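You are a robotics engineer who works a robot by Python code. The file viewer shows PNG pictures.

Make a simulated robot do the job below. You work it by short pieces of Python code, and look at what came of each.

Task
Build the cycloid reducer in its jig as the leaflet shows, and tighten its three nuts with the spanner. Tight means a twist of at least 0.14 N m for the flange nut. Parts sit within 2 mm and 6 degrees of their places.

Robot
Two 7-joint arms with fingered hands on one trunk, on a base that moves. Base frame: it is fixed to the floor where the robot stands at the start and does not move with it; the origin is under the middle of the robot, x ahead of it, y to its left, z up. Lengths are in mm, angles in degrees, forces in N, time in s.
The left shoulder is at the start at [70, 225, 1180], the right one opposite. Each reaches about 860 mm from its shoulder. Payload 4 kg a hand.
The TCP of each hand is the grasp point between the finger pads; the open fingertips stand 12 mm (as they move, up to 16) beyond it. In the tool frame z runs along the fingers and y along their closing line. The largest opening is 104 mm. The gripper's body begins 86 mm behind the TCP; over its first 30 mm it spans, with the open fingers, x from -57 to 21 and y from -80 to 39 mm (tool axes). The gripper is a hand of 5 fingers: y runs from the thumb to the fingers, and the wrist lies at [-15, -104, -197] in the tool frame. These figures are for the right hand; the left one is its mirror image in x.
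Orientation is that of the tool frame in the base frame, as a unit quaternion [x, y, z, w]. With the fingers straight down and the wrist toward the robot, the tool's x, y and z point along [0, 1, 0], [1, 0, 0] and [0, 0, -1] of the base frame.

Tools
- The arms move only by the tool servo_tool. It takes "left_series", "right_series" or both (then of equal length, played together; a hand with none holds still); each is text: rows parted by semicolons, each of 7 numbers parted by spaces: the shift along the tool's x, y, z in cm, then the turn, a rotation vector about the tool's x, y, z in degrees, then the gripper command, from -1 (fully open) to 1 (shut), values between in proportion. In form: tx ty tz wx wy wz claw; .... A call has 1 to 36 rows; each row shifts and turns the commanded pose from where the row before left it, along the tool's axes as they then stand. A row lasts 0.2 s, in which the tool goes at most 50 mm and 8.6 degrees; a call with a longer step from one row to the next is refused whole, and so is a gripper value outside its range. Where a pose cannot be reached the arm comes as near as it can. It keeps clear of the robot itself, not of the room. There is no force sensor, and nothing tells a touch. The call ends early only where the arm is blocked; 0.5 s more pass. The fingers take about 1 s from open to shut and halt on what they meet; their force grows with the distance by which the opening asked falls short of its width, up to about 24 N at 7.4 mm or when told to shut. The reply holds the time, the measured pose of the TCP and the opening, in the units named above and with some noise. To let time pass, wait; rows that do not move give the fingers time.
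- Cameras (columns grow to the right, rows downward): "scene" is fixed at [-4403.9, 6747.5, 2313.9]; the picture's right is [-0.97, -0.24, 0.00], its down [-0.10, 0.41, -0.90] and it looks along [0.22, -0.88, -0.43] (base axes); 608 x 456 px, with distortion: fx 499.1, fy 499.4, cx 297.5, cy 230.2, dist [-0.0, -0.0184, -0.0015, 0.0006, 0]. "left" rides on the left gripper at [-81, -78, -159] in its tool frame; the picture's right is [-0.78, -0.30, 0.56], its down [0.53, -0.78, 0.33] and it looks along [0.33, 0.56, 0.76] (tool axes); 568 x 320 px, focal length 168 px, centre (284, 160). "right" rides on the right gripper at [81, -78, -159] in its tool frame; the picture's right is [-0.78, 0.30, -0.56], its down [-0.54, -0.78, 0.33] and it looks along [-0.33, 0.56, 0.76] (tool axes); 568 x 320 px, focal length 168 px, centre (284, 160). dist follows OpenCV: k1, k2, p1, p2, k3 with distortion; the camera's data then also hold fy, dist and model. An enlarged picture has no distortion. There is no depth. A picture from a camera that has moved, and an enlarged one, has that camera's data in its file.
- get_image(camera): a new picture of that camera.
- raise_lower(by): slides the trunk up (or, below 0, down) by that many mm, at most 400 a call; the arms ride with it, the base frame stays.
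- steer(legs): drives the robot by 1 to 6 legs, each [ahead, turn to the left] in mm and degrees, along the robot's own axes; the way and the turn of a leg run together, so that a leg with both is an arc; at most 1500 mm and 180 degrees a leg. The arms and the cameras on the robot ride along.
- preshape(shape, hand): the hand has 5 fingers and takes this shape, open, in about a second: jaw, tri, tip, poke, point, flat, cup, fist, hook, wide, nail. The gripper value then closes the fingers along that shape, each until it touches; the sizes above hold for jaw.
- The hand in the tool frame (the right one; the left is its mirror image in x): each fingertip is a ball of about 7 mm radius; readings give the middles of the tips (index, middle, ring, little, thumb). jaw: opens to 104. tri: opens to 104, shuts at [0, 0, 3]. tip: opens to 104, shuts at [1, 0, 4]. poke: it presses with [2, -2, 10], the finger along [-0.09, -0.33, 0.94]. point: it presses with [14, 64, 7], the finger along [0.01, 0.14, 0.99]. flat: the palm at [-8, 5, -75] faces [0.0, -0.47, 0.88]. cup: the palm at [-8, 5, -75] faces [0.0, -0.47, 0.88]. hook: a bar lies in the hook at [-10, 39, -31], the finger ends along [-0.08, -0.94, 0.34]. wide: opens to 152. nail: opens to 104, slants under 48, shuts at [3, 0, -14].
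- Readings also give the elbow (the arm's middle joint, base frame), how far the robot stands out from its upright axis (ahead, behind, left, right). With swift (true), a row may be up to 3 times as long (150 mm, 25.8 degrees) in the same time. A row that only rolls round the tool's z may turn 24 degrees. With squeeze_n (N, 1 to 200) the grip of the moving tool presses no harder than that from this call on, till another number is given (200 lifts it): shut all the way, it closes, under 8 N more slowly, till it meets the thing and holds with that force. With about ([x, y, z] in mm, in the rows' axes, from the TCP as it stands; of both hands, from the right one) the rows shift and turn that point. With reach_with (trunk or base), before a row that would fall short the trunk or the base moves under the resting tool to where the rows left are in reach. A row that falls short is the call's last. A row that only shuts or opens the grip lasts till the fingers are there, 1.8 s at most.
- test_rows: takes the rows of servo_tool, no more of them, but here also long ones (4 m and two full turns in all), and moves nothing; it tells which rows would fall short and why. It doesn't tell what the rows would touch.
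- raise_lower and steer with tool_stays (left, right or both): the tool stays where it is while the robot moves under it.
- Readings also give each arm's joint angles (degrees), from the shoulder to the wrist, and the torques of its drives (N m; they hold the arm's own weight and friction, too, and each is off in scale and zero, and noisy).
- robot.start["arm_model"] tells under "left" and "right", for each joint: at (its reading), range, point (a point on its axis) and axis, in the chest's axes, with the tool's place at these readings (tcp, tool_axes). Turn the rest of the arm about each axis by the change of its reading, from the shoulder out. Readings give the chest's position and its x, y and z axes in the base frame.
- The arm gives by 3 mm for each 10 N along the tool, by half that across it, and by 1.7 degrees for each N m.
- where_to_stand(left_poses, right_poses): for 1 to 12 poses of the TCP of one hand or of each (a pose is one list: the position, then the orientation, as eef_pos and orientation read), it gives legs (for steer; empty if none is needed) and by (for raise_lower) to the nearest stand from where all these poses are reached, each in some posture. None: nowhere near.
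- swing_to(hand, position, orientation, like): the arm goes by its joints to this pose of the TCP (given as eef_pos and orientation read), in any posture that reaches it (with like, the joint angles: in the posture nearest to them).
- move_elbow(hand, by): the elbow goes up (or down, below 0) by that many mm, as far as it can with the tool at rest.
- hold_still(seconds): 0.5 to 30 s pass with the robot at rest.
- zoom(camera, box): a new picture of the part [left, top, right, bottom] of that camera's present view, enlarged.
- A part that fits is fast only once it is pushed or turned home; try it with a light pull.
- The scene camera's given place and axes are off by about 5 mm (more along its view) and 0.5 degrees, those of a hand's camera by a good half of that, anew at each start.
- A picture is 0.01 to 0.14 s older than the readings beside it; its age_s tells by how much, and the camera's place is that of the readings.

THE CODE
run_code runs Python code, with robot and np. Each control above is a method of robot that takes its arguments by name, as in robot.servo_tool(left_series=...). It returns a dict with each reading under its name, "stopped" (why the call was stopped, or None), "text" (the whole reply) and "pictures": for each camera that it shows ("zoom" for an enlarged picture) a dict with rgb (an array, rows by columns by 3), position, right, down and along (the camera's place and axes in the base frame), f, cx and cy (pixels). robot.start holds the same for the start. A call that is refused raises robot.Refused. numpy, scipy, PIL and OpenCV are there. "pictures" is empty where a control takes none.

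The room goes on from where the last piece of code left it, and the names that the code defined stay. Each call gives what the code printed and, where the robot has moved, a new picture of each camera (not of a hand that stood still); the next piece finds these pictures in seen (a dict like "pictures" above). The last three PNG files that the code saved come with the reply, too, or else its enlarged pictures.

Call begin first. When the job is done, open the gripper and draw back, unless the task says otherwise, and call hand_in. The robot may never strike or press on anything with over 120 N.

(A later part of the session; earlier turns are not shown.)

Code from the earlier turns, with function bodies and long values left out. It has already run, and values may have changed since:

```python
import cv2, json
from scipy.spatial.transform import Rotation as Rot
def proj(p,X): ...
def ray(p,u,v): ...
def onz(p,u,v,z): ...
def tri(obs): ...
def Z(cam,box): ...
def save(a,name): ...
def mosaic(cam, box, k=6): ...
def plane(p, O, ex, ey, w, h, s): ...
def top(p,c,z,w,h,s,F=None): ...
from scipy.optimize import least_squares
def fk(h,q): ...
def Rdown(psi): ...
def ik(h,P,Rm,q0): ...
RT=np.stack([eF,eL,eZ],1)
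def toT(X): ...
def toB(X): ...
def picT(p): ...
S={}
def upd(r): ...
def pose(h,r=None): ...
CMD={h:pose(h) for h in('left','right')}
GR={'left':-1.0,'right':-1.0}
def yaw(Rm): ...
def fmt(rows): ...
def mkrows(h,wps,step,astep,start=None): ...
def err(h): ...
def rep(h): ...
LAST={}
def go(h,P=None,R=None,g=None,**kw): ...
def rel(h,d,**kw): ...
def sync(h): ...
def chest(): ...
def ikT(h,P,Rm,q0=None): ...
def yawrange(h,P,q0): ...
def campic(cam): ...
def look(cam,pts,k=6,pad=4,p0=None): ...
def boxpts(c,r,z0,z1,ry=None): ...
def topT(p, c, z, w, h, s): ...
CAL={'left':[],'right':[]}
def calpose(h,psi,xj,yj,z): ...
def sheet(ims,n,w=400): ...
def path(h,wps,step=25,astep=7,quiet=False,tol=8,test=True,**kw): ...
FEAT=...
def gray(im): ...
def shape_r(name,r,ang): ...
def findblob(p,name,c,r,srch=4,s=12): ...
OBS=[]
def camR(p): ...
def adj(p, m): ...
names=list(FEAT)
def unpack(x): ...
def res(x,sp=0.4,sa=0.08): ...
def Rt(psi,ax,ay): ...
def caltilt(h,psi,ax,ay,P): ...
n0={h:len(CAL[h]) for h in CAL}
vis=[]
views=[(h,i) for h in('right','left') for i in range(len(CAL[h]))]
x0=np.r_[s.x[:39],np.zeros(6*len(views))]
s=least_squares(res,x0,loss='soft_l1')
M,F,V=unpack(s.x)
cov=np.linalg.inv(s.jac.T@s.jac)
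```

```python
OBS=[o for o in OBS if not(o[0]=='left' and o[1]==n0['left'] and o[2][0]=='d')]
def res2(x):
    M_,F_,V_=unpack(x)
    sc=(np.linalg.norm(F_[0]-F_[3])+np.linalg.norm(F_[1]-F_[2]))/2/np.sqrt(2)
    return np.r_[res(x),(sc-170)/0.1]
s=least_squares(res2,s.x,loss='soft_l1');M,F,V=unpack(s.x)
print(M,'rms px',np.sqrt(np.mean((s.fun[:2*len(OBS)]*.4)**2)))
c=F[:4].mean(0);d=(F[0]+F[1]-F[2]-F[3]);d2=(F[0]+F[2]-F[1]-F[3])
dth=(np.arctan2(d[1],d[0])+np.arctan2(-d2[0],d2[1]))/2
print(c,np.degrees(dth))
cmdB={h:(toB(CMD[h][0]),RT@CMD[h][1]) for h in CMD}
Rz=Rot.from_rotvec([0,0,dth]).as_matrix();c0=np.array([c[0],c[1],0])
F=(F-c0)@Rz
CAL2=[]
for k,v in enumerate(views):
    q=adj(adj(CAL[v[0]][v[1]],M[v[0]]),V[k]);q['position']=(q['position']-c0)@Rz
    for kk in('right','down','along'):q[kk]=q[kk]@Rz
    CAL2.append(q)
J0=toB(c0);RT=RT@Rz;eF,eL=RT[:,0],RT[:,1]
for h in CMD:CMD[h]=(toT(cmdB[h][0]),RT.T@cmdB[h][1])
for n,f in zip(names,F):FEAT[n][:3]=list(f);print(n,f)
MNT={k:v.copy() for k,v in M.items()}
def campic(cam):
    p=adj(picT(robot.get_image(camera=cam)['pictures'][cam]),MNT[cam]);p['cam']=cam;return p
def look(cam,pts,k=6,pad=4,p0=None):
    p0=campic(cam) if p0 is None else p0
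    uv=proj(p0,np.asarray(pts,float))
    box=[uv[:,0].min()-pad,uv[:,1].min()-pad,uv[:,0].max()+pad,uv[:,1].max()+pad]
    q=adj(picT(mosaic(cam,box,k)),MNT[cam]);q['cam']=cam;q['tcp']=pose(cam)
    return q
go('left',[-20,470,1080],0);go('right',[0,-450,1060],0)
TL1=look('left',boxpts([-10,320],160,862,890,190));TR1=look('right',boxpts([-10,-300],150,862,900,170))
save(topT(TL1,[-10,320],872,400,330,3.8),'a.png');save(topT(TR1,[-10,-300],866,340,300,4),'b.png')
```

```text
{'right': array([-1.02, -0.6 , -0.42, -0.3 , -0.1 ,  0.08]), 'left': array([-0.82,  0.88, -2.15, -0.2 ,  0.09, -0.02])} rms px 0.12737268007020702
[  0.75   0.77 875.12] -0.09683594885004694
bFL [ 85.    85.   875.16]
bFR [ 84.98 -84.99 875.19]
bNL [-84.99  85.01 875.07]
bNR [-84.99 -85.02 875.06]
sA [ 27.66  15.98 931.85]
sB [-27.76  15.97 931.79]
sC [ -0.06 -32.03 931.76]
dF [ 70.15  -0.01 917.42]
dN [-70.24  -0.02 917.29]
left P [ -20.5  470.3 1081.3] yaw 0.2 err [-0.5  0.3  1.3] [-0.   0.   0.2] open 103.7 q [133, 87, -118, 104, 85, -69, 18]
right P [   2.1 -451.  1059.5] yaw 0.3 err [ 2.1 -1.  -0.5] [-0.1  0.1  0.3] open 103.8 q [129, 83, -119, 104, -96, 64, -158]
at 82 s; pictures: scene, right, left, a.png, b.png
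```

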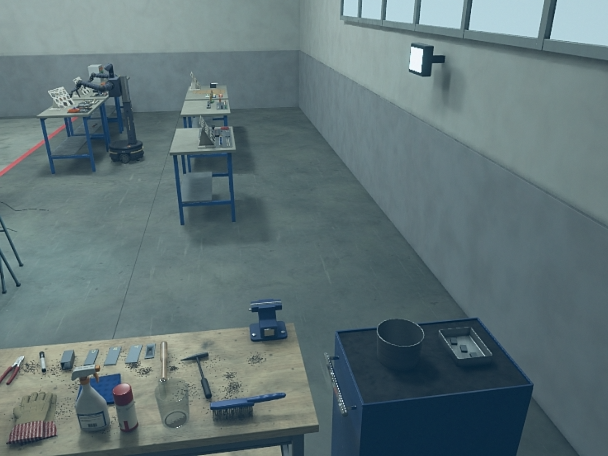

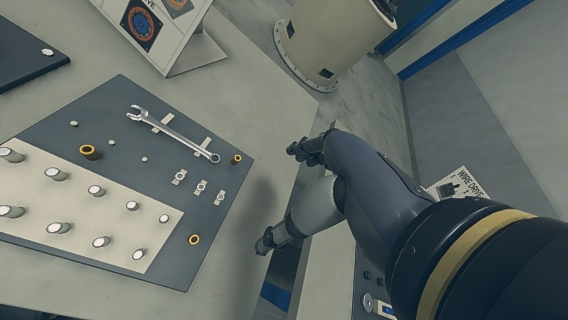

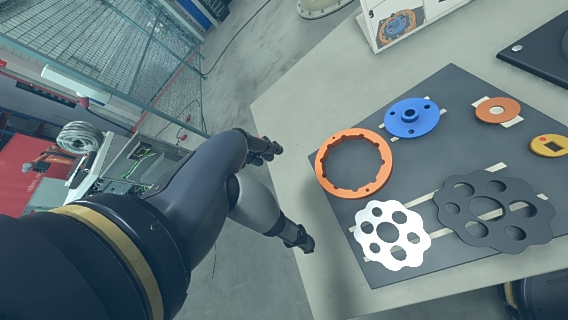

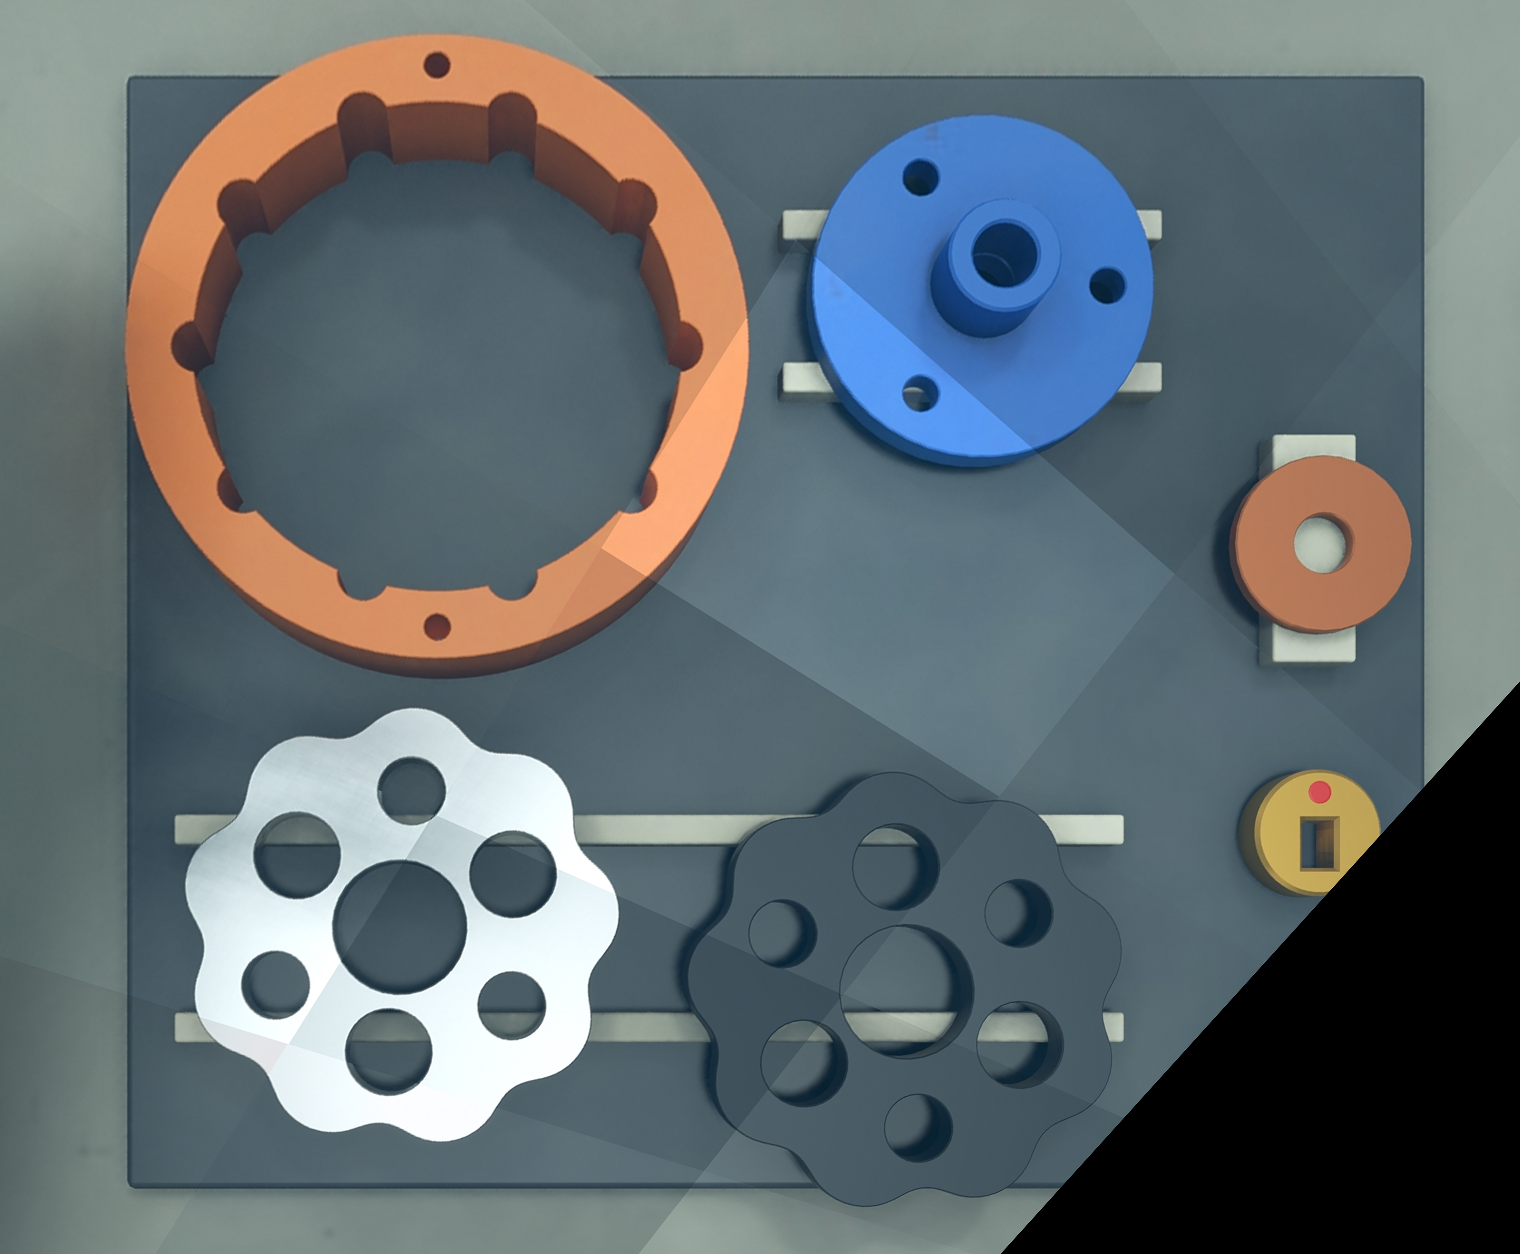

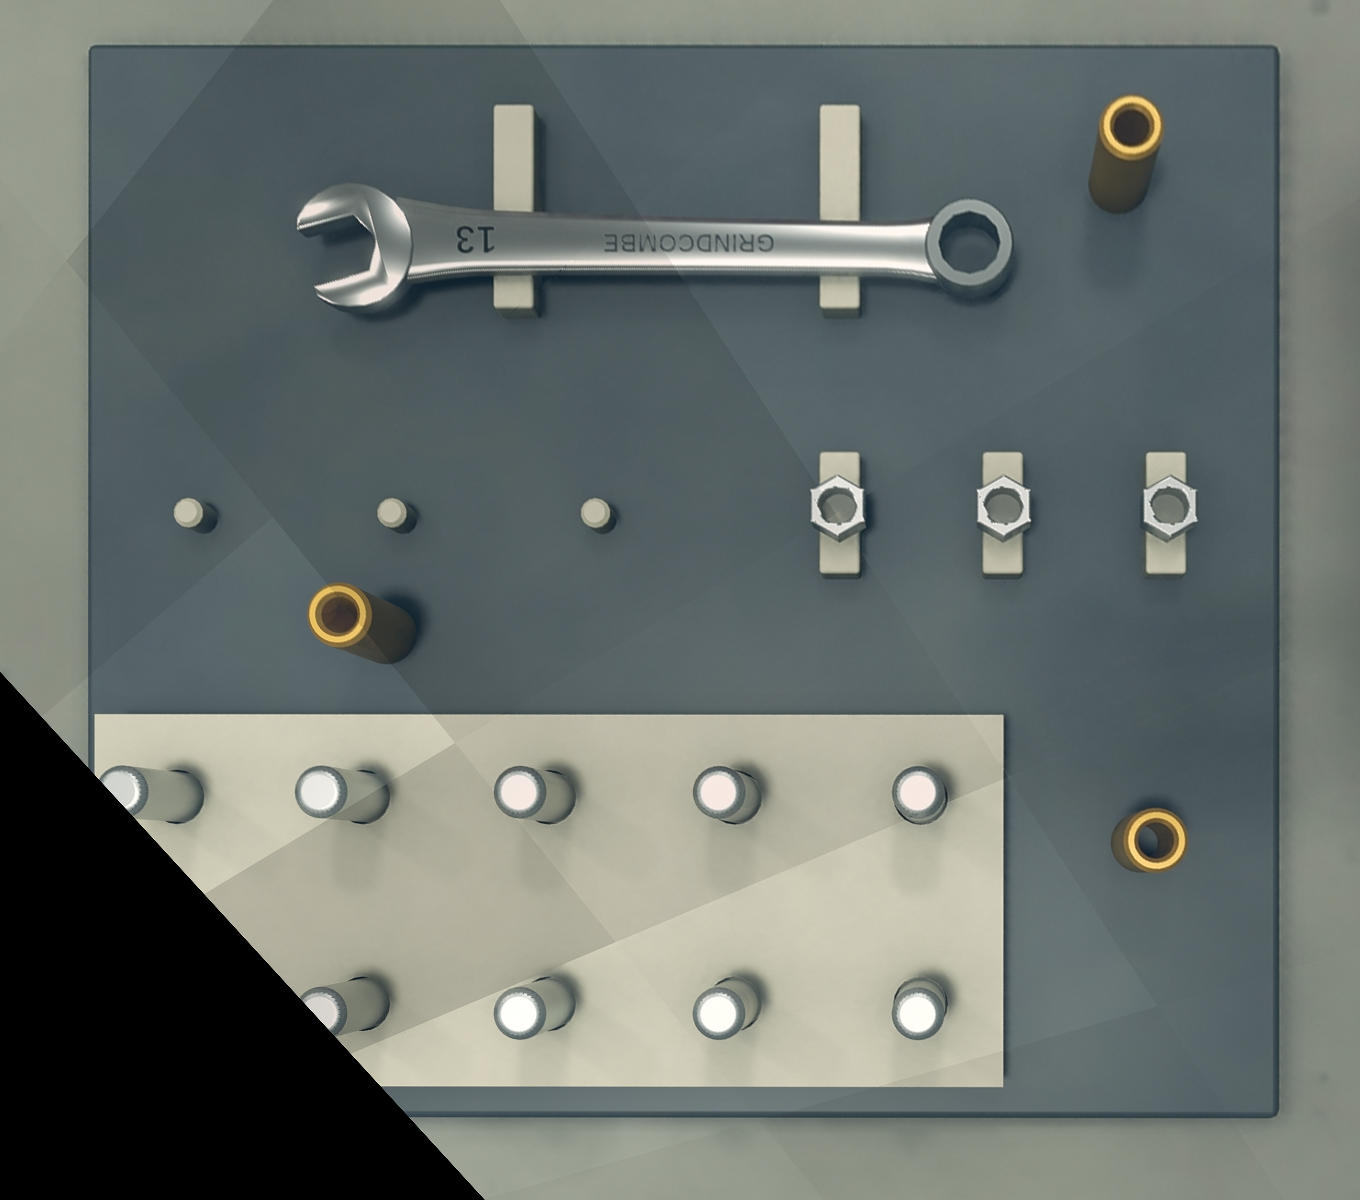

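```python
go('left',[-20,280,1040],0);go('right',[-20,-290,1040],0)
TL2=look('left',boxpts([-10,290],160,862,890,160));TR2=look('right',boxpts([-10,-260],150,862,900,130))
go('left',[-60,160,1030],70);go('right',[-60,-180,1030],-80)
TL3=look('left',boxpts([-10,320],160,862,890,190));TR3=look('right',boxpts([-10,-300],150,862,900,170))
save(topT(TL3,[-10,320],872,400,330,3.8),'a.png');save(topT(TR3,[-10,-300],866,340,300,4),'b.png')
save(np.hstack([topT(TL2,[-10,320],872,400,330,2),topT(TR2,[-10,-300],866,340,330,2)]),'c.png')
print(TL3['position'],TR3['position'])
```

```text
left P [ -20.6  280.  1040.4] yaw 0.2 err [-0.6 -0.   0.4] [-0.   0.   0.2] open 103.7 q [127, 68, -122, 124, 71, -64, 60]
right P [ -19.1 -291.1 1040.3] yaw 0.3 err [ 0.9 -1.1  0.3] [-0.2 -0.1  0.3] open 103.8 q [126, 70, -120, 123, -109, 65, -122]
left P [ -59.8  159.4 1031.2] yaw 70.4 err [ 0.2 -0.6  1.2] [ 0.1 -0.   0.4] open 103.7 q [120, 26, -115, 115, 93, -102, 151]
right P [ -59.1 -181.4 1029.7] yaw -79.8 err [ 0.9 -1.4 -0.3] [-0.4 -0.2  0.2] open 103.8 q [122, 26, -118, 113, -83, 103, -24]
[ -11.15   57.62 1191.7 ] [   7.08  -88.38 1187.76]
at 92 s; pictures: scene, right, left, a.png, b.png, c.png
```

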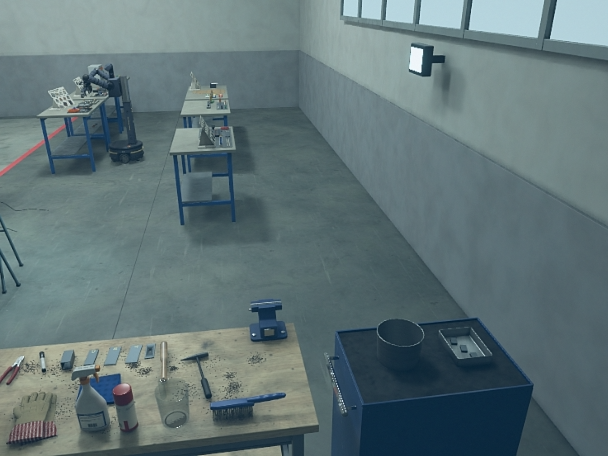

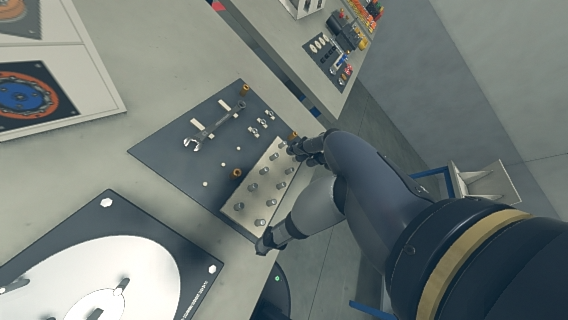

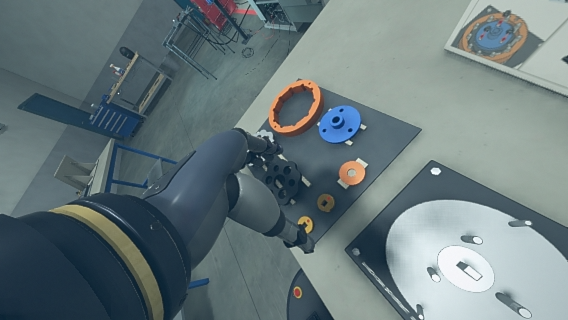

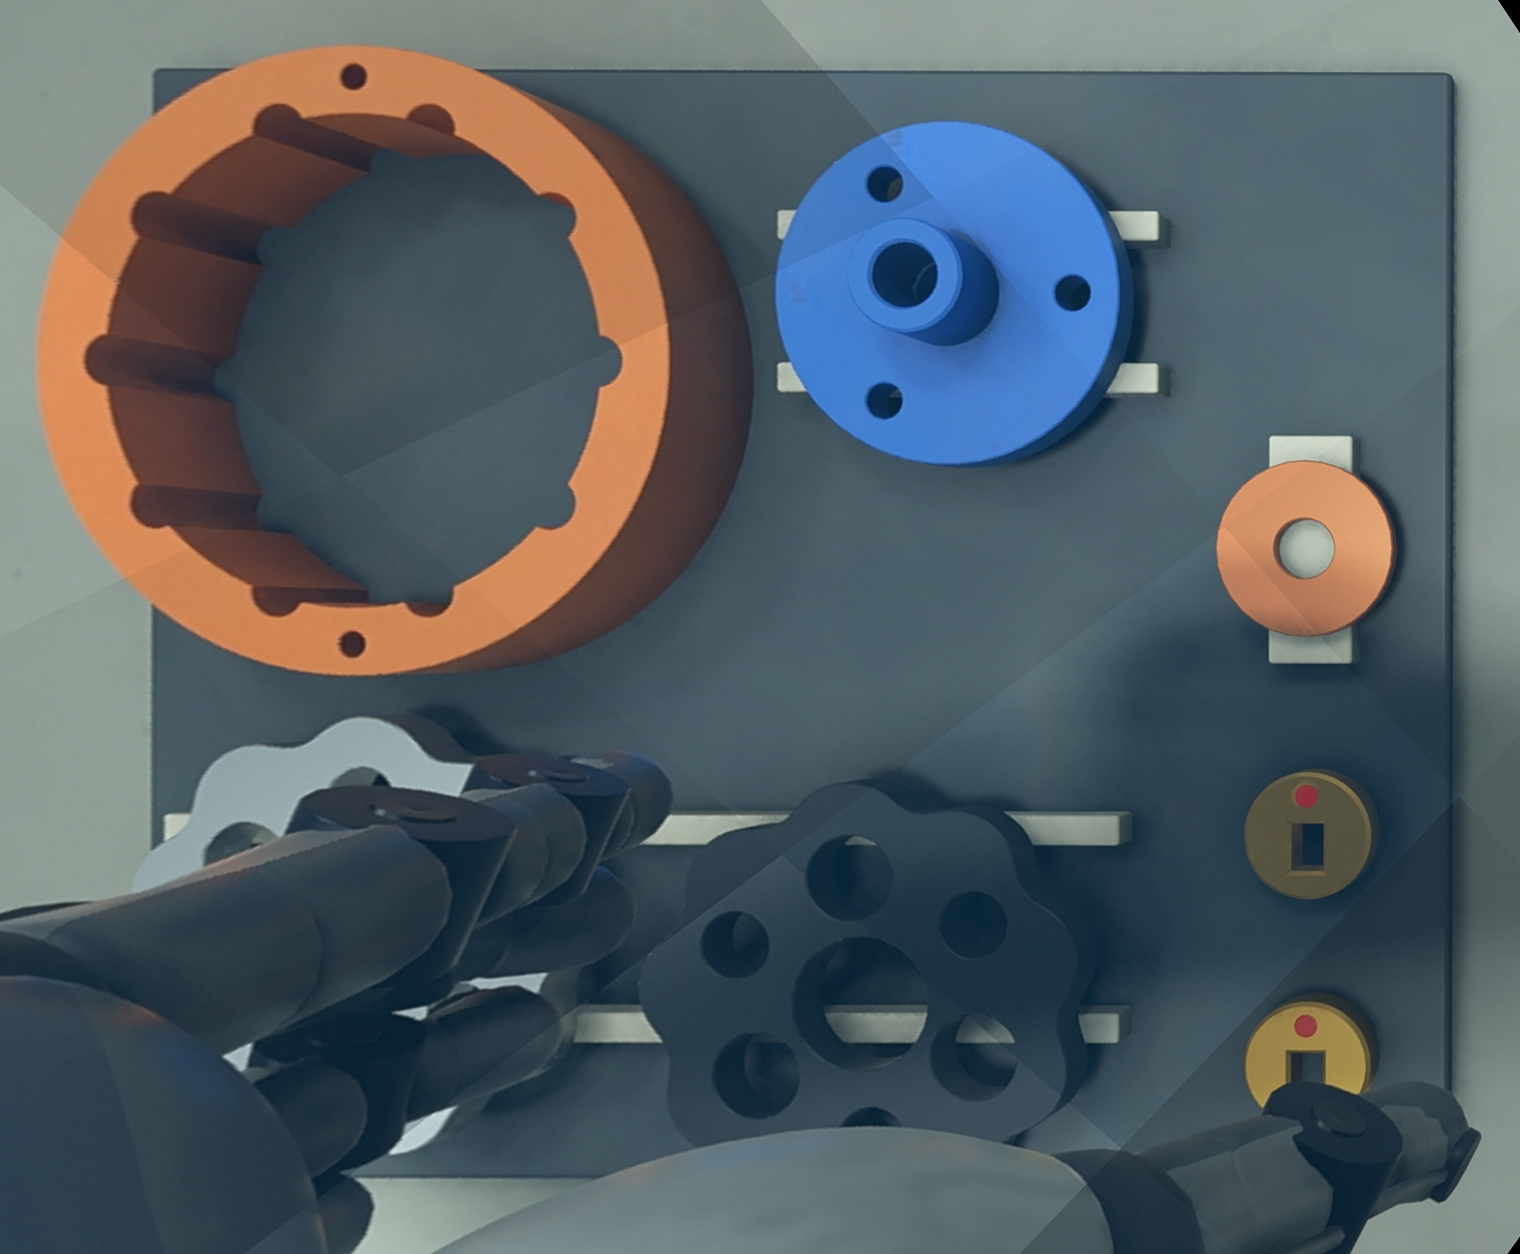

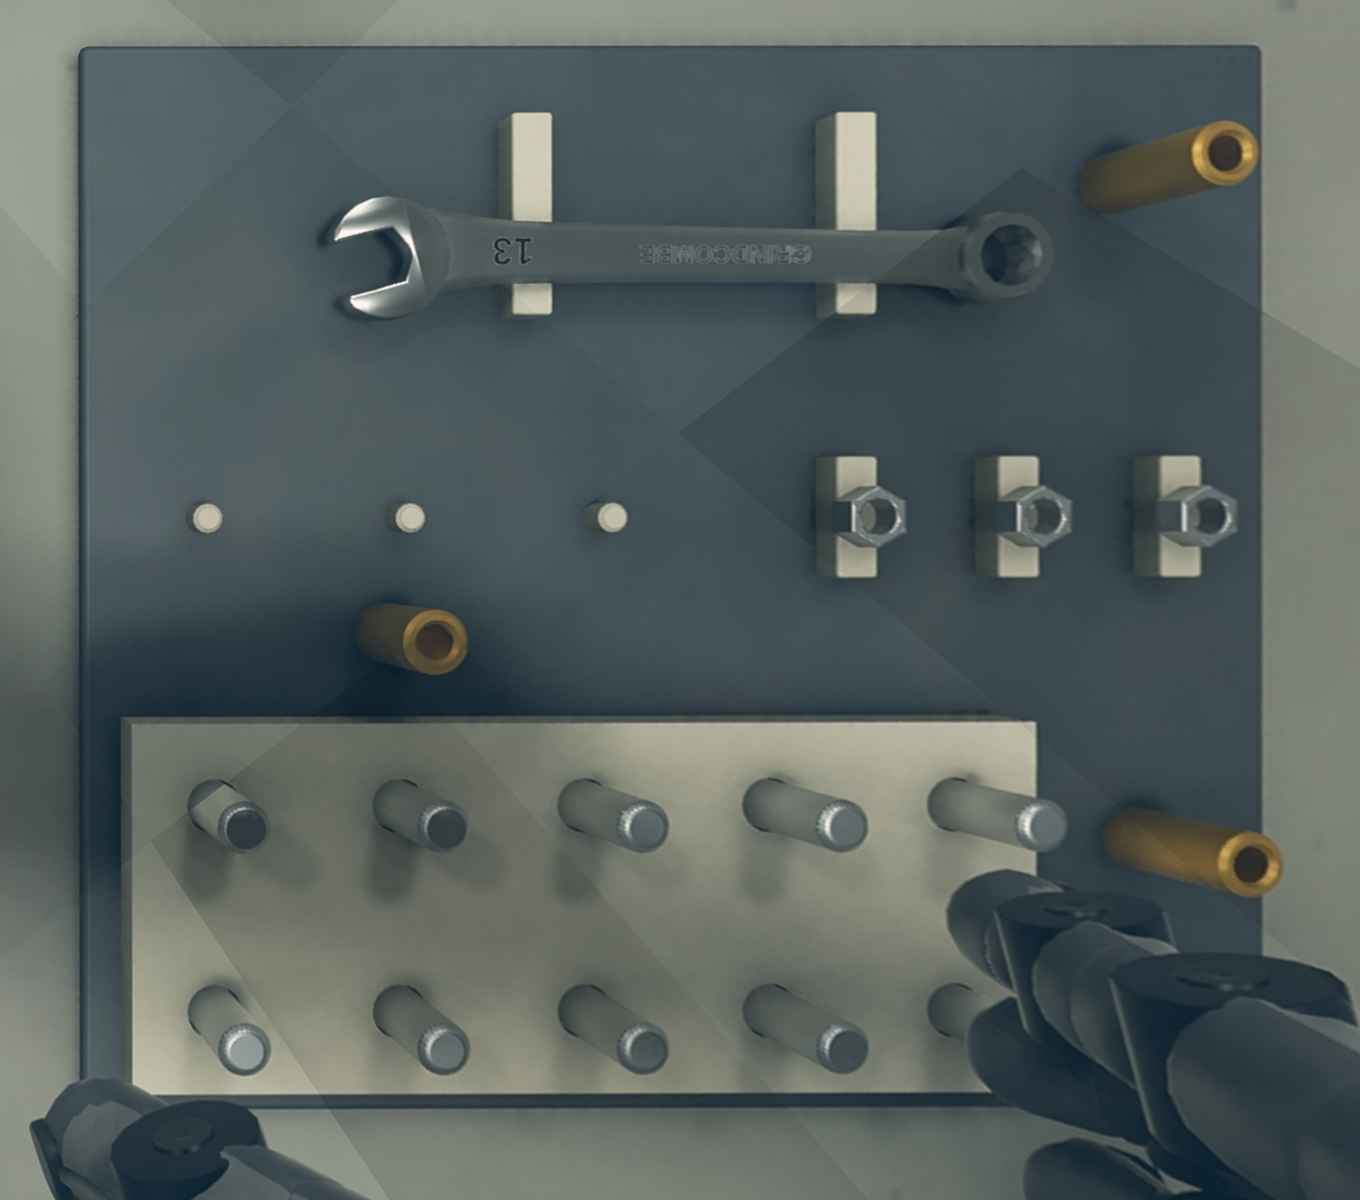

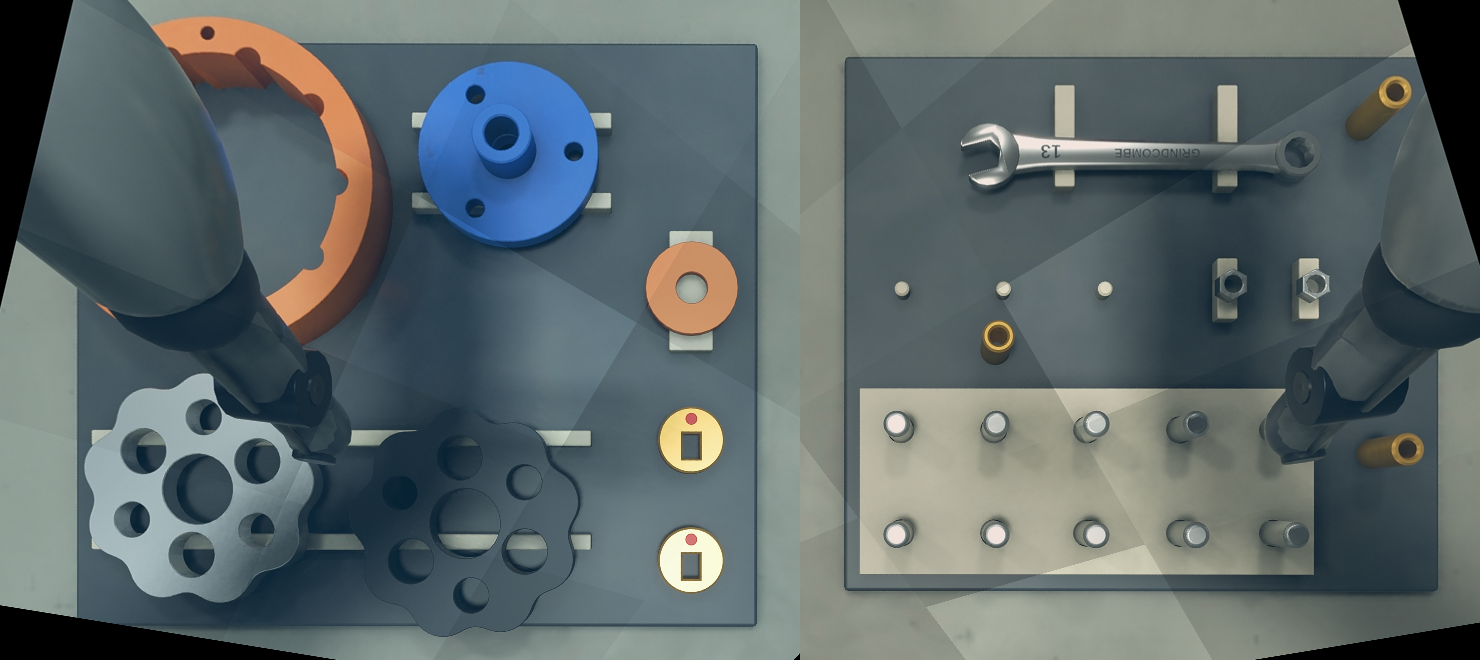

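```python
def untop(c,z,w,h,s,u,v): return np.array([c[0]+h/2-v/s,c[1]+w/2-u/s,z])
def triT(items):
    return tri([(p,*proj(p,X)) for p,X in items])
gl=([-10,320],872,400,330,3.8);gr=([-10,-300],866,340,300,4)
Lp={'ringF':((437,65),(354,76)),'ringN':((437,627),(352,644)),'hub':((1004,254),(904,274)),'flR':((1107,285),(1072,292)),'flF':((921,177),(884,184)),'flN':((921,393),(884,401)),
'spacer':((1324,543),(1304,548)),'dot1':((1320,792),(1306,796)),'blk':((907,991),(861,1004)),'rail':((1123,815),(1119,813)),'sprail':((1355,435),(1352,437)),'matFR':((1421,78),(1448,74))}
for k,(a,b) in Lp.items():
    X,e=triT([(TL1,untop(*gl,*a)),(TL3,untop(*gl,*b))]);print(k,X.round(1),np.round(e,1))
Rp={'bush1':((340,614),(435,642)),'bush2':((1131,127),(1225,153)),'bush3':((1156,839),(1250,863)),'pin2':((320,791),(441,827)),'pin5':((918,791),(1041,826)),'pin7':((321,1013),(444,1050)),
'nut1':((838,507),(877,516)),'nut2':((1003,507),(1043,516)),'nut3':((1169,507),(1209,516)),'rail':((858,453),(877,457)),'sprail':((533,105),(552,113)),'peg':((391,513),(409,518)),'13':((476,239),(512,251)),'G':((767,242),(804,254)),'ring':((970,242),(1010,255)),'rack':((1003,715),(1035,721)),'mat':((1274,47),(1257,47))}
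for k,(a,b) in Rp.items():
    X,e=triT([(TR1,untop(*gr,*a)),(TR3,untop(*gr,*b))]);print(k,X.round(1),np.round(e,1))

def circ(c,r,n=60,R=None,a0=0,a1=360):
    a=np.radians(np.linspace(a0,a1,n,endpoint=False));R=np.eye(3) if R is None else R
    P=np.stack([np.cos(a),np.sin(a),0*a],1);T=np.stack([-np.sin(a),np.cos(a),0*a],1)
    return np.asarray(c,float)+r*P@R.T,T@R.T
def seg(a,b,n=20):
    a=np.asarray(a,float);b=np.asarray(b,float);t=((np.arange(n)+.5)/n)[:,None]
    return a+(b-a)*t,np.tile((b-a)/np.linalg.norm(b-a),(n,1))
def frontarc(p,c,r,n=30,R=None,half=75,back=False):
    R=np.eye(3) if R is None else R
    d=R.T@(p['position']-np.asarray(c,float));a=np.degrees(np.arctan2(d[1],d[0]))+(180 if back else 0)
    return circ(c,r,n,R,a-half,a+half)
def sil(p,c,r,z0,z1,n=16,R=None):
    R=np.eye(3) if R is None else R;c=np.asarray(c,float)
    d=R.T@(p['position']-c);a=np.arctan2(d[1],d[0]);b=np.arccos(min(1,r/np.hypot(d[0],d[1])))
    out=[]
    for sg in(-1,1):
        o=r*np.array([np.cos(a+sg*b),np.sin(a+sg*b),0])
        out.append(seg(c+R@(o+[0,0,z0]),c+R@(o+[0,0,z1]),n))
    return cat(out)
def cat(l): return np.vstack([a for a,_ in l]),np.vstack([b for _,b in l])
def prep(p):
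    if 'blur' not in p: p['blur']=cv2.GaussianBlur(np.sqrt(p['rgb'].astype(np.float32)+4)*16,(0,0),0.8)
    return p['blur']
def edges(p,P,T,srch,thr=2.0):
    uv=proj(p,P);t=proj(p,P+0.05*T)-uv;t/=np.linalg.norm(t,axis=1)[:,None]+1e-9
    nrm=np.stack([t[:,1],-t[:,0]],1);ds=np.arange(-srch-1,srch+1.01,0.5)
    im=prep(p);prof=0
    for o in(-1.5,0,1.5):
        xy=(uv[:,None]+o*t[:,None]+ds[None,:,None]*nrm[:,None]).astype(np.float32)
        prof=prof+cv2.remap(im,xy[...,0],xy[...,1],cv2.INTER_LINEAR,borderMode=cv2.BORDER_REPLICATE)/3
    g=np.linalg.norm(prof[:,2:]-prof[:,:-2],axis=2)/np.sqrt(3);dd=ds[1:-1]
    pk=np.zeros_like(g,bool);pk[:,1:-1]=(g[:,1:-1]>=g[:,:-2])&(g[:,1:-1]>g[:,2:])
    sc=np.where(pk,np.sqrt(g)*np.exp(-0.5*(dd/(0.7*srch))**2)*(g>thr),0)
    i=np.clip(sc.argmax(1),1,len(dd)-2);k=np.arange(len(i))
    a,b,c=g[k,i-1],g[k,i],g[k,i+1];off=dd[i]+0.25*(a-c)/(a-2*b+c-1e-9)
    H,W=im.shape[:2]
    ok=(sc.max(1)>0)&(uv[:,0]>3)&(uv[:,1]>3)&(uv[:,0]<W-3)&(uv[:,1]<H-3)
    return uv+np.clip(off,-srch,srch)[:,None]*nrm,nrm,ok
def fit(pics,model,x0,sig=None,srchs=(10,6,4,2.5,2.5),verbose=True):
    x0=np.array(x0,float);x=x0.copy();sig=np.full(len(x),30.) if sig is None else np.array(sig,float)
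    for sr in srchs:
        E=[edges(p,*model(x,p),sr) for p in pics]
        def f(y):
            return np.r_[np.concatenate([(((proj(p,model(y,p)[0])-e[0])*e[1]).sum(1))[e[2]] for p,e in zip(pics,E)]),(y-x0)/sig]
        s=least_squares(f,x,loss='cauchy',f_scale=max(0.6,sr/5),diff_step=None,x_scale=1.0);x=s.x
    r=s.fun[:-len(x)];N=sum(len(e[2]) for e in E)
    if verbose:print('fit',x.round(2),'inl %d/%d'%((abs(r)<1).sum(),N),'med %.2f'%np.median(abs(r)))
    LAST['inl']=(abs(r)<1).sum()/N
    return x
def overlay(p,PT,pad=40,col=(255,0,0),size=600,extra=(),gam=1.0):
    uv=proj(p,PT[0]);al=np.vstack([uv]+[proj(p,e[0]) for e in extra])
    c=(al.min(0)+al.max(0))/2;half=(al.max(0)-al.min(0)).max()/2+pad;k=size/2/half
    Mx=np.array([[k,0,size/2-k*c[0]],[0,k,size/2-k*c[1]]])
    im=cv2.warpAffine(p['rgb'],Mx,(size,size),flags=cv2.INTER_CUBIC)
    if gam!=1:im=(255*(im/255.)**gam).astype(np.uint8)
    for pts,cl in [(uv,col)]+[(proj(p,e[0]),(0,255,0)) for e in extra]:
        for q in (pts-c)*k+size/2:
            if np.all(np.abs(q)<5000):cv2.circle(im,(int(round(q[0]*8)),int(round(q[1]*8))),9,cl,-1,cv2.LINE_AA,3)
    return im
# jig: base disc and boss
mj=lambda x,p:cat([circ([0,0,x[0]],x[1],90),circ([0,0,x[2]],x[3],60)])
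xj=fit(CAL2,mj,[883,78,884,23],srchs=(14,8,4,2.5))
save(sheet([overlay(CAL2[i],mj(xj,None),size=780) for i in(2,8)],2,780),'a.png')
```

```text
ringF [125.8 404.2 891.4] [0.3 0.3]
ringN [-14.5 404.2 891.9] [0.3 0.3]
hub [ 75.6 264.7 896.8] [0. 0.]
flR [ 75.5 232.7 881.2] [0. 0.]
flF [103.1 280.5 881.6] [0. 0.]
flN [ 47.7 280.5 881.6] [0. 0.]
spacer [ 10.4 174.8 877.5] [0. 0.]
dot1 [-53.9 174.9 875.9] [0. 0.]
blk [-105.6  284.7  883.8] [0. 0.]
rail [-59.2 225.  872.9] [0.4 0.4]
sprail [ 40.  164.  872.9] [0.2 0.2]
matFR [139.2 141.  864.2] [0.1 0.1]
bush1 [ -18.2 -226.4  892.3] [0. 0.]
bush2 [  94.8 -409.5  891. ] [0.4 0.4]
bush3 [ -69.9 -415.6  890.3] [0.4 0.4]
pin2 [ -59.4 -224.7  898.8] [0.2 0.2]
pin5 [ -59.4 -360.3  897.8] [0.1 0.1]
pin7 [-109.5 -225.2  899.1] [0.4 0.4]
nut1 [  10.7 -340.4  876.8] [0.2 0.2]
nut2 [  10.7 -380.4  876.9] [0.2 0.2]
nut3 [  10.7 -420.7  876.7] [0.2 0.2]
rail [  25.3 -344.9  871.3] [0.1 0.1]
sprail [ 110.2 -264.9  871.8] [0.4 0.4]
peg [  10.4 -229.9  871.3] [0. 0.]
13 [  75.2 -252.5  876.6] [0.3 0.3]
G [  74.5 -323.1  876.7] [0.3 0.3]
ring [  74.1 -372.3  877.4] [0.3 0.3]
rack [ -39.3 -380.6  874.6] [0.4 0.4]
mat [ 130.3 -449.4  861.7] [0.4 0.4]
fit [884.14  77.98 887.03  22.5 ] inl 2651/2850 med 0.19
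at 92 s; pictures: a.png
```

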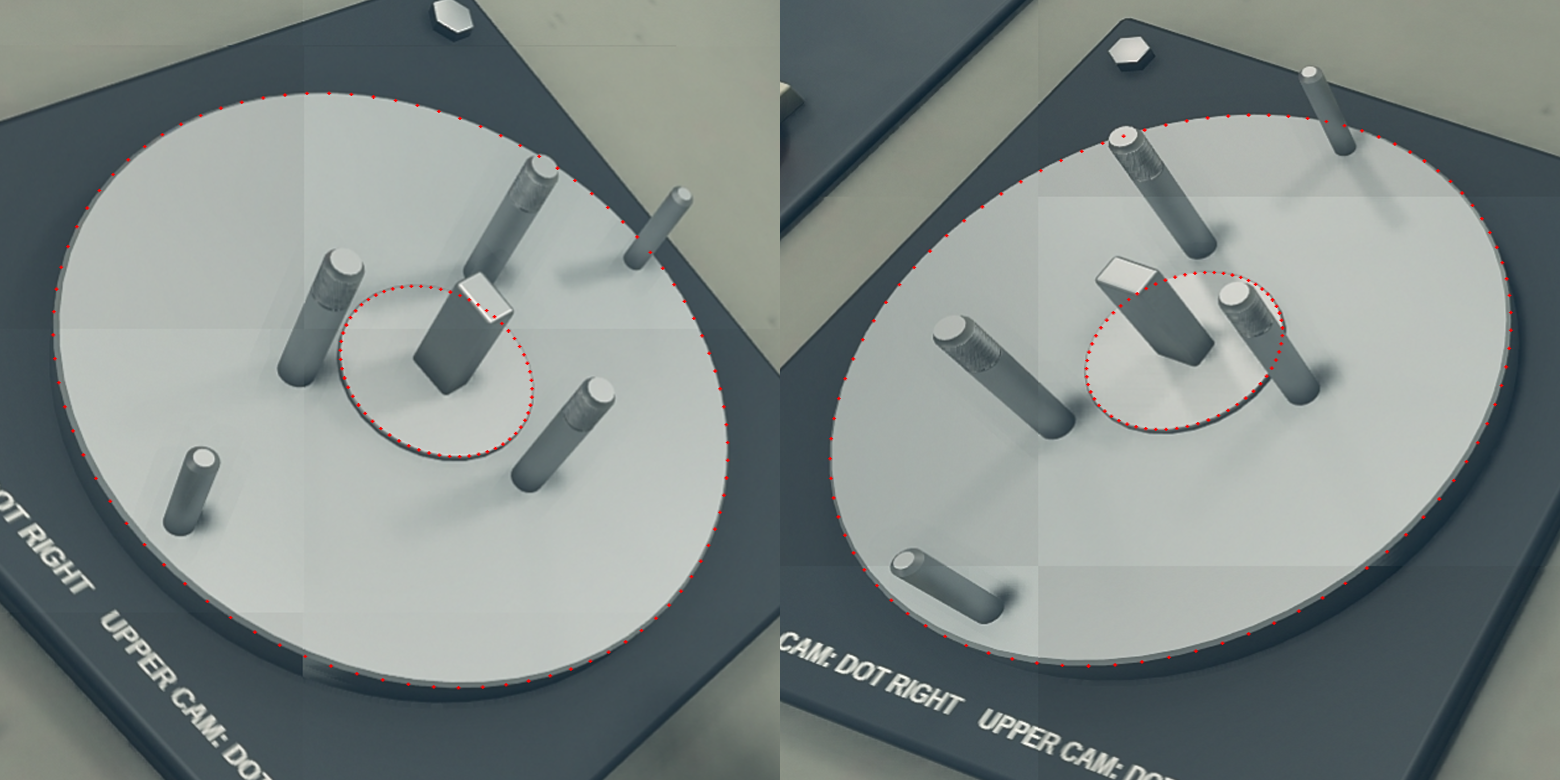

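```python
def Rz_(a): return Rot.from_rotvec([0,0,np.radians(a)]).as_matrix()
def poly(pts,n=10):
    return cat([seg(pts[i],pts[(i+1)%len(pts)],n) for i in range(len(pts))])
def rect(c,a,b,R=None,n=10):
    R=np.eye(3) if R is None else R
    return poly([np.asarray(c,float)+R@np.array([sx*a,sy*b,0]) for sx,sy in((1,1),(-1,1),(-1,-1),(1,-1))],n)
STUD={'A':np.array([27.713,16.,0]),'B':np.array([-27.713,16.,0]),'C':np.array([0,-32.,0])}
print('stud r, base z');fit(CAL2,lambda x,p:cat([sil(p,s,x[0],890,915) for s in STUD.values()]+[frontarc(p,s+[0,0,x[1]],x[0],12) for s in STUD.values()]),[4,885])
print('dowel r');fit(CAL2,lambda x,p:cat([sil(p,[s*70.2,0,0],x[0],890,912) for s in(-1,1)]),[3])
print('key top');mk=lambda x,p:rect([x[0],x[1],x[2]],x[3],x[4],Rz_(x[5]));xk=fit(CAL2,mk,[0,0,922,3.8,5.8,0])
def keyv(x,p):
    out=[]
    cs=[np.array([sx*x[0],sy*x[1],0]) for sx,sy in((1,1),(-1,1),(-1,-1),(1,-1))]
    an=[np.cross((c-p['position'])[:2].tolist()+[0],(-p['position'])[:2].tolist()+[0])[2] for c in cs]
    return cat([seg(cs[i]+[0,0,893],cs[i]+[0,0,915]) for i in(np.argmin(an),np.argmax(an))])
print('key sides');fit(CAL2,keyv,[4,6])
TRs=[TR1,TR2,TR3];TLs=[TL1,TL2,TL3]
def mbush(x,p): return cat([circ([x[0],x[1],x[2]],x[3],30),circ([x[0],x[1],x[2]],x[4],30),sil(p,[x[0],x[1],0],x[5],x[6]+2,x[2]-2),frontarc(p,[x[0],x[1],x[6]],x[5],14),frontarc(p,[x[0],x[1],x[2]-x[8]],x[7],12,back=True,half=60)])
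xb=[fit(TRs,mbush,[*b,891.5,6.2,5.2,7,864,4.3,1],srchs=(5,3,2,2)) for b in([-18.2,-226.4],[94.8,-409.5],[-69.9,-415.6])]
def mpin(x,p): return cat([circ([x[0],x[1],x[2]],x[3],30),sil(p,[x[0],x[1],0],x[4],877,x[2]-3),frontarc(p,[x[0],x[1],x[2]-x[5]],x[4],12,back=True)])
xp=[fit(TRs,mpin,[*b,899,4.5,6,1.5],srchs=(5,3,2,2)) for b in([-59.5,-225],[-59.5,-270],[-109.5,-225])]
def mcam(x,p): return cat([circ([x[0],x[1],x[2]],x[3],40),rect([x[0]-x[4],x[1],x[2]],x[5],x[6]),circ([x[0]+x[7],x[1],x[2]],x[8],14),frontarc(p,[x[0],x[1],x[2]-1],x[9],20,back=True)])
xc=[fit(TLs,mcam,[*b,875.5,15.3,2.5,7,5,11,3,16.4],srchs=(5,3,2,2)) for b in([-64.5,175],[-124.5,175])]
def msp(x,p): return cat([circ([x[0],x[1],x[2]],x[3],60),circ([x[0],x[1],x[2]],x[4],30)])
xs=fit(TLs,msp,[10.4,174.8,877,22.5,7.8])
save(sheet([overlay(TR1,mbush(xb[0],TR1)),overlay(TR3,mbush(xb[0],TR3)),overlay(TR3,mpin(xp[0],TR3)),overlay(TL1,mcam(xc[0],TL1)),overlay(TL2,mcam(xc[0],TL2)),overlay(CAL2[8],mk(xk,0),pad=90)],3,520),'a.png')
```

```text
stud r, base z
fit [  3.96 885.49] inl 2411/2508 med 0.11
dowel r
fit [2.98] inl 1134/1216 med 0.16
key top
fit [ -0.08   0.07 921.66   3.6    5.57   0.06] inl 628/760 med 0.33
key sides
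fit [3.68 5.69] inl 732/760 med 0.15
fit [ -18.32 -226.3   890.18    6.53    5.18    7.49  865.52    3.98   -2.69] inl 210/354 med 0.53
fit [  94.74 -409.59  892.76    6.55    5.1     7.45  863.76    5.01    3.18] inl 241/354 med 0.31
fit [ -69.91 -415.89  892.03    5.81    5.81    7.21  862.99    4.7     2.54] inl 217/354 med 0.49
fit [ -59.36 -225.25  900.21    4.37    5.62    2.61] inl 123/222 med 0.55
fit [ -59.66 -269.93  900.13    4.63    5.97    1.61] inl 115/222 med 0.65
fit [-109.65 -224.89  900.21    4.61    5.74    1.13] inl 112/222 med 0.50
fit [-64.69 174.97 875.86  15.86   2.6    7.19   5.17  10.84   2.93  16.28] inl 220/342 med 0.38
fit [-124.73  174.95  876.19   15.54    2.47    6.61    5.14   10.43    2.9    15.68] inl 149/342 med 0.17
fit [ 10.41 174.97 877.33  22.72   7.65] inl 179/270 med 0.68
at 92 s; pictures: a.png
```

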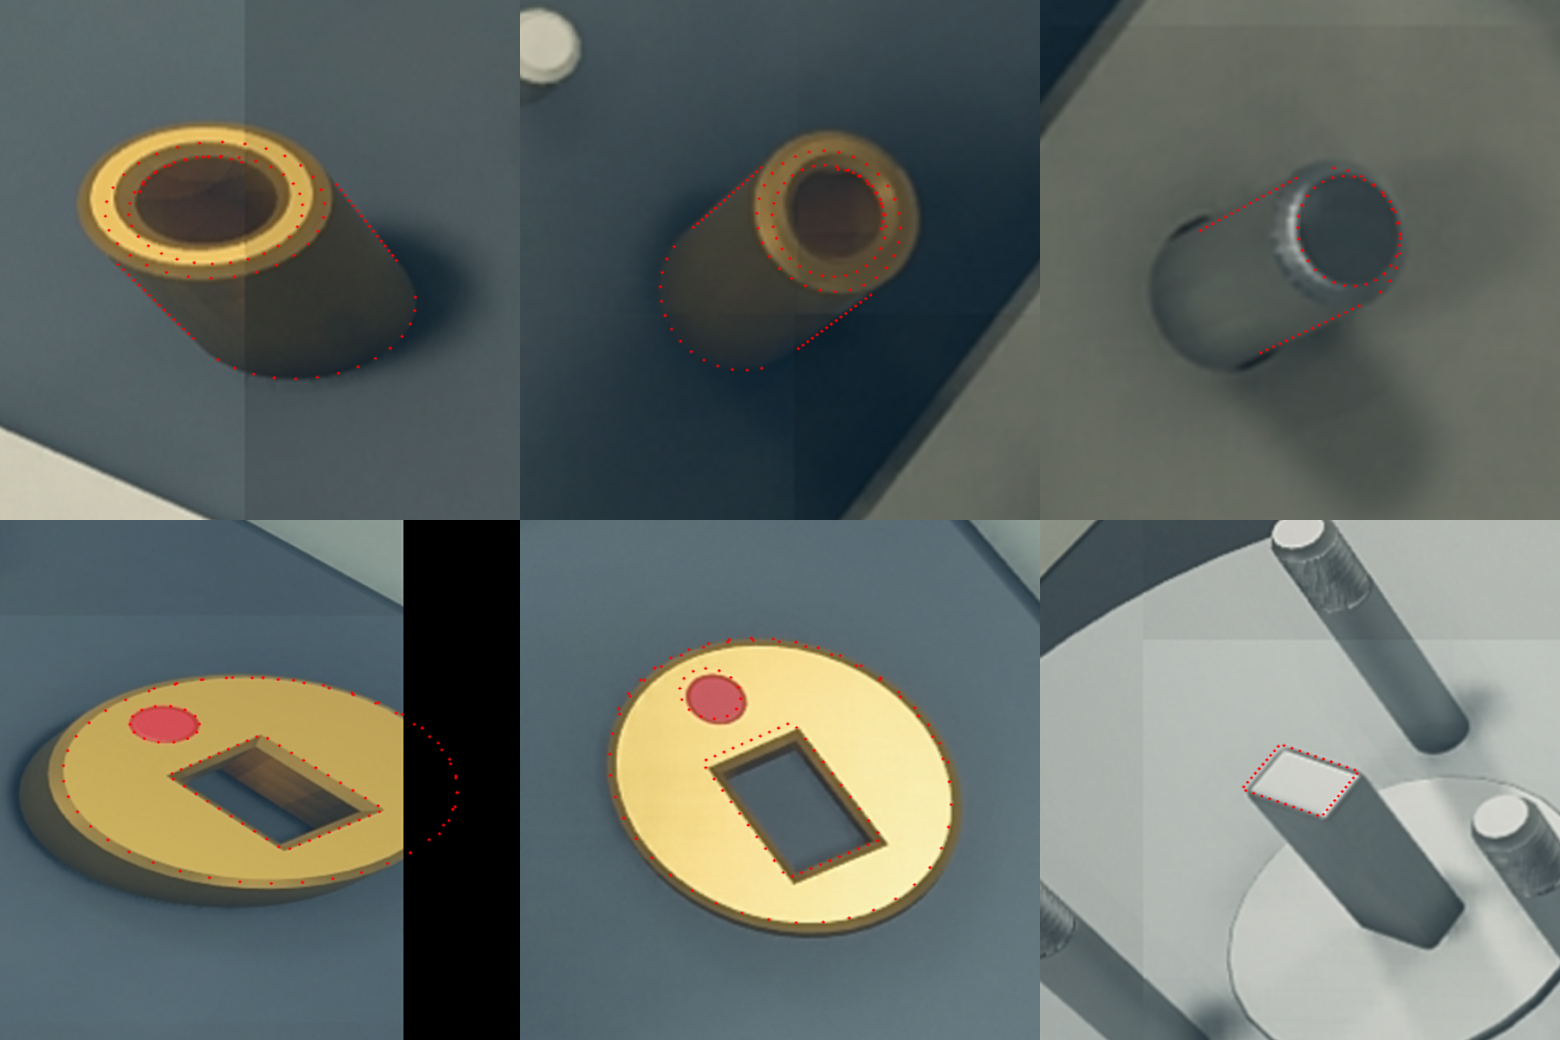

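```python
go('right',[-20,-80,1030],0)
go('left',[0,230,1000],Rt(0,-30,0))
def grip(h,g,n=1,**kw):
    r=upd(robot.servo_tool(**{h+'_series':fmt([[0,0,0,0,0,0,g]]*n)},**kw));GR[h]=g;LAST['r']=r
    return r
def shape(h,s):
    r=upd(robot.preshape(shape=s,hand=h));GR[h]=-1.0;return r
ims=[]
for sh in['tri','tip','nail']:
    shape('right',sh)
    for g in(-1,0,0.4,0.72,1):
        grip('right',g,2);print(sh,g,S['right_opening'],S['right_fingertips'])
        if g==0.72:
            P=pose('right')[0]
            a=look('left',boxpts(P,50,P[2]-15,P[2]+70));b=look('right',boxpts(P,30,P[2]-15,P[2]+30))
            ims+=[plane(a,[P[0]+70,P[1],P[2]+110],[-1,0,0],[0,0,-1],140,140,4),cv2.resize(b['rgb'],(560,560))]
save(sheet(ims[::2]+ims[1::2],3,520),'a.png')
```

```text
right P [ -20.2  -80.6 1030.3] yaw 0.3 err [-0.2 -0.6  0.3] [-0.2  0.   0.3] open 103.8 q [120, 32, -114, 120, -110, 70, -87]
left P [  -0.9  230.  1000. ] yaw 0.1 err [-0.9 -0.   0. ] [-0.2 -0.2  0.1] open 103.7 q [115, 73, -122, 118, 80, -34, 60]
tri -1 102.2 [[7.6, 58.9, 3.4], [-8.8, 59.1, 3.9], [-25.3, -7.4, -55.3], [-36.2, -7.6, -60.9], [-0.2, -59.4, 1.8]]
tri 0 50.7 [[9.6, 31.6, 3.6], [-8.1, 32.3, 3.4], [-24.5, -6.9, -55.7], [-36.8, -6.8, -62.2], [-0.2, -33.1, 3.5]]
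tri 0.4 30.6 [[8.7, 22.9, 3.7], [-8.6, 22.0, 3.9], [-25.2, -7.5, -54.9], [-35.7, -7.9, -61.9], [-0.4, -23.6, 3.2]]
tri 0.72 12.6 [[8.2, 14.1, 4.4], [-8.9, 14.2, 3.3], [-24.4, -6.6, -56.7], [-36.8, -7.9, -61.8], [-0.5, -14.5, 2.2]]
tri 1 0.2 [[3.1, 5.1, 4.1], [-7.5, 2.2, 3.1], [-25.6, -7.7, -58.9], [-35.8, -8.0, -64.0], [0.3, -2.0, 2.6]]
tip -1 92.8 [[0.3, 54.5, 4.1], [-9.1, -3.1, -47.1], [-24.5, -7.0, -54.7], [-35.8, -7.4, -61.7], [0.2, -59.1, 1.0]]
tip 0 51.3 [[0.4, 33.1, 3.9], [-9.1, -3.1, -47.1], [-24.6, -7.4, -55.4], [-36.9, -8.5, -61.7], [-0.6, -33.7, 3.5]]
tip 0.4 30.9 [[-0.9, 22.1, 3.5], [-8.0, -3.6, -47.5], [-24.6, -7.4, -55.4], [-36.7, -8.0, -61.2], [-0.2, -22.5, 2.9]]
tip 0.72 14.3 [[0.7, 13.6, 4.3], [-9.2, -3.3, -46.7], [-25.8, -6.4, -55.8], [-36.0, -7.6, -62.0], [0.4, -14.7, 3.7]]
tip 1 0.3 [[1.7, 2.9, 4.1], [-9.2, -1.8, -50.9], [-24.5, -7.1, -59.6], [-35.6, -8.2, -65.6], [-3.8, -2.7, 2.9]]
nail -1 100.2 [[0.4, 55.3, 4.2], [-9.3, -4.4, -47.5], [-25.0, -7.0, -55.2], [-36.6, -8.2, -61.9], [-0.8, -59.3, 2.2]]
nail 0 51.5 [[0.5, 32.9, -10.9], [-9.3, -4.4, -47.5], [-25.0, -7.0, -55.2], [-36.6, -8.2, -61.9], [0.1, -34.5, -11.6]]
nail 0.4 31.4 [[2.2, 22.4, -14.7], [-9.3, -4.4, -47.5], [-24.7, -7.4, -56.2], [-36.6, -8.2, -61.9], [2.0, -23.5, -14.9]]
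nail 0.72 13.9 [[3.3, 13.3, -13.1], [-9.1, -4.2, -47.9], [-24.7, -7.4, -56.2], [-37.4, -7.8, -61.9], [1.4, -15.0, -15.4]]
nail 1 0.2 [[4.9, 3.1, -14.5], [-8.8, -3.8, -50.1], [-24.0, -6.8, -57.7], [-36.1, -8.7, -63.7], [3.5, -6.5, -14.8]]
at 119 s; pictures: scene, right, left, a.png
```

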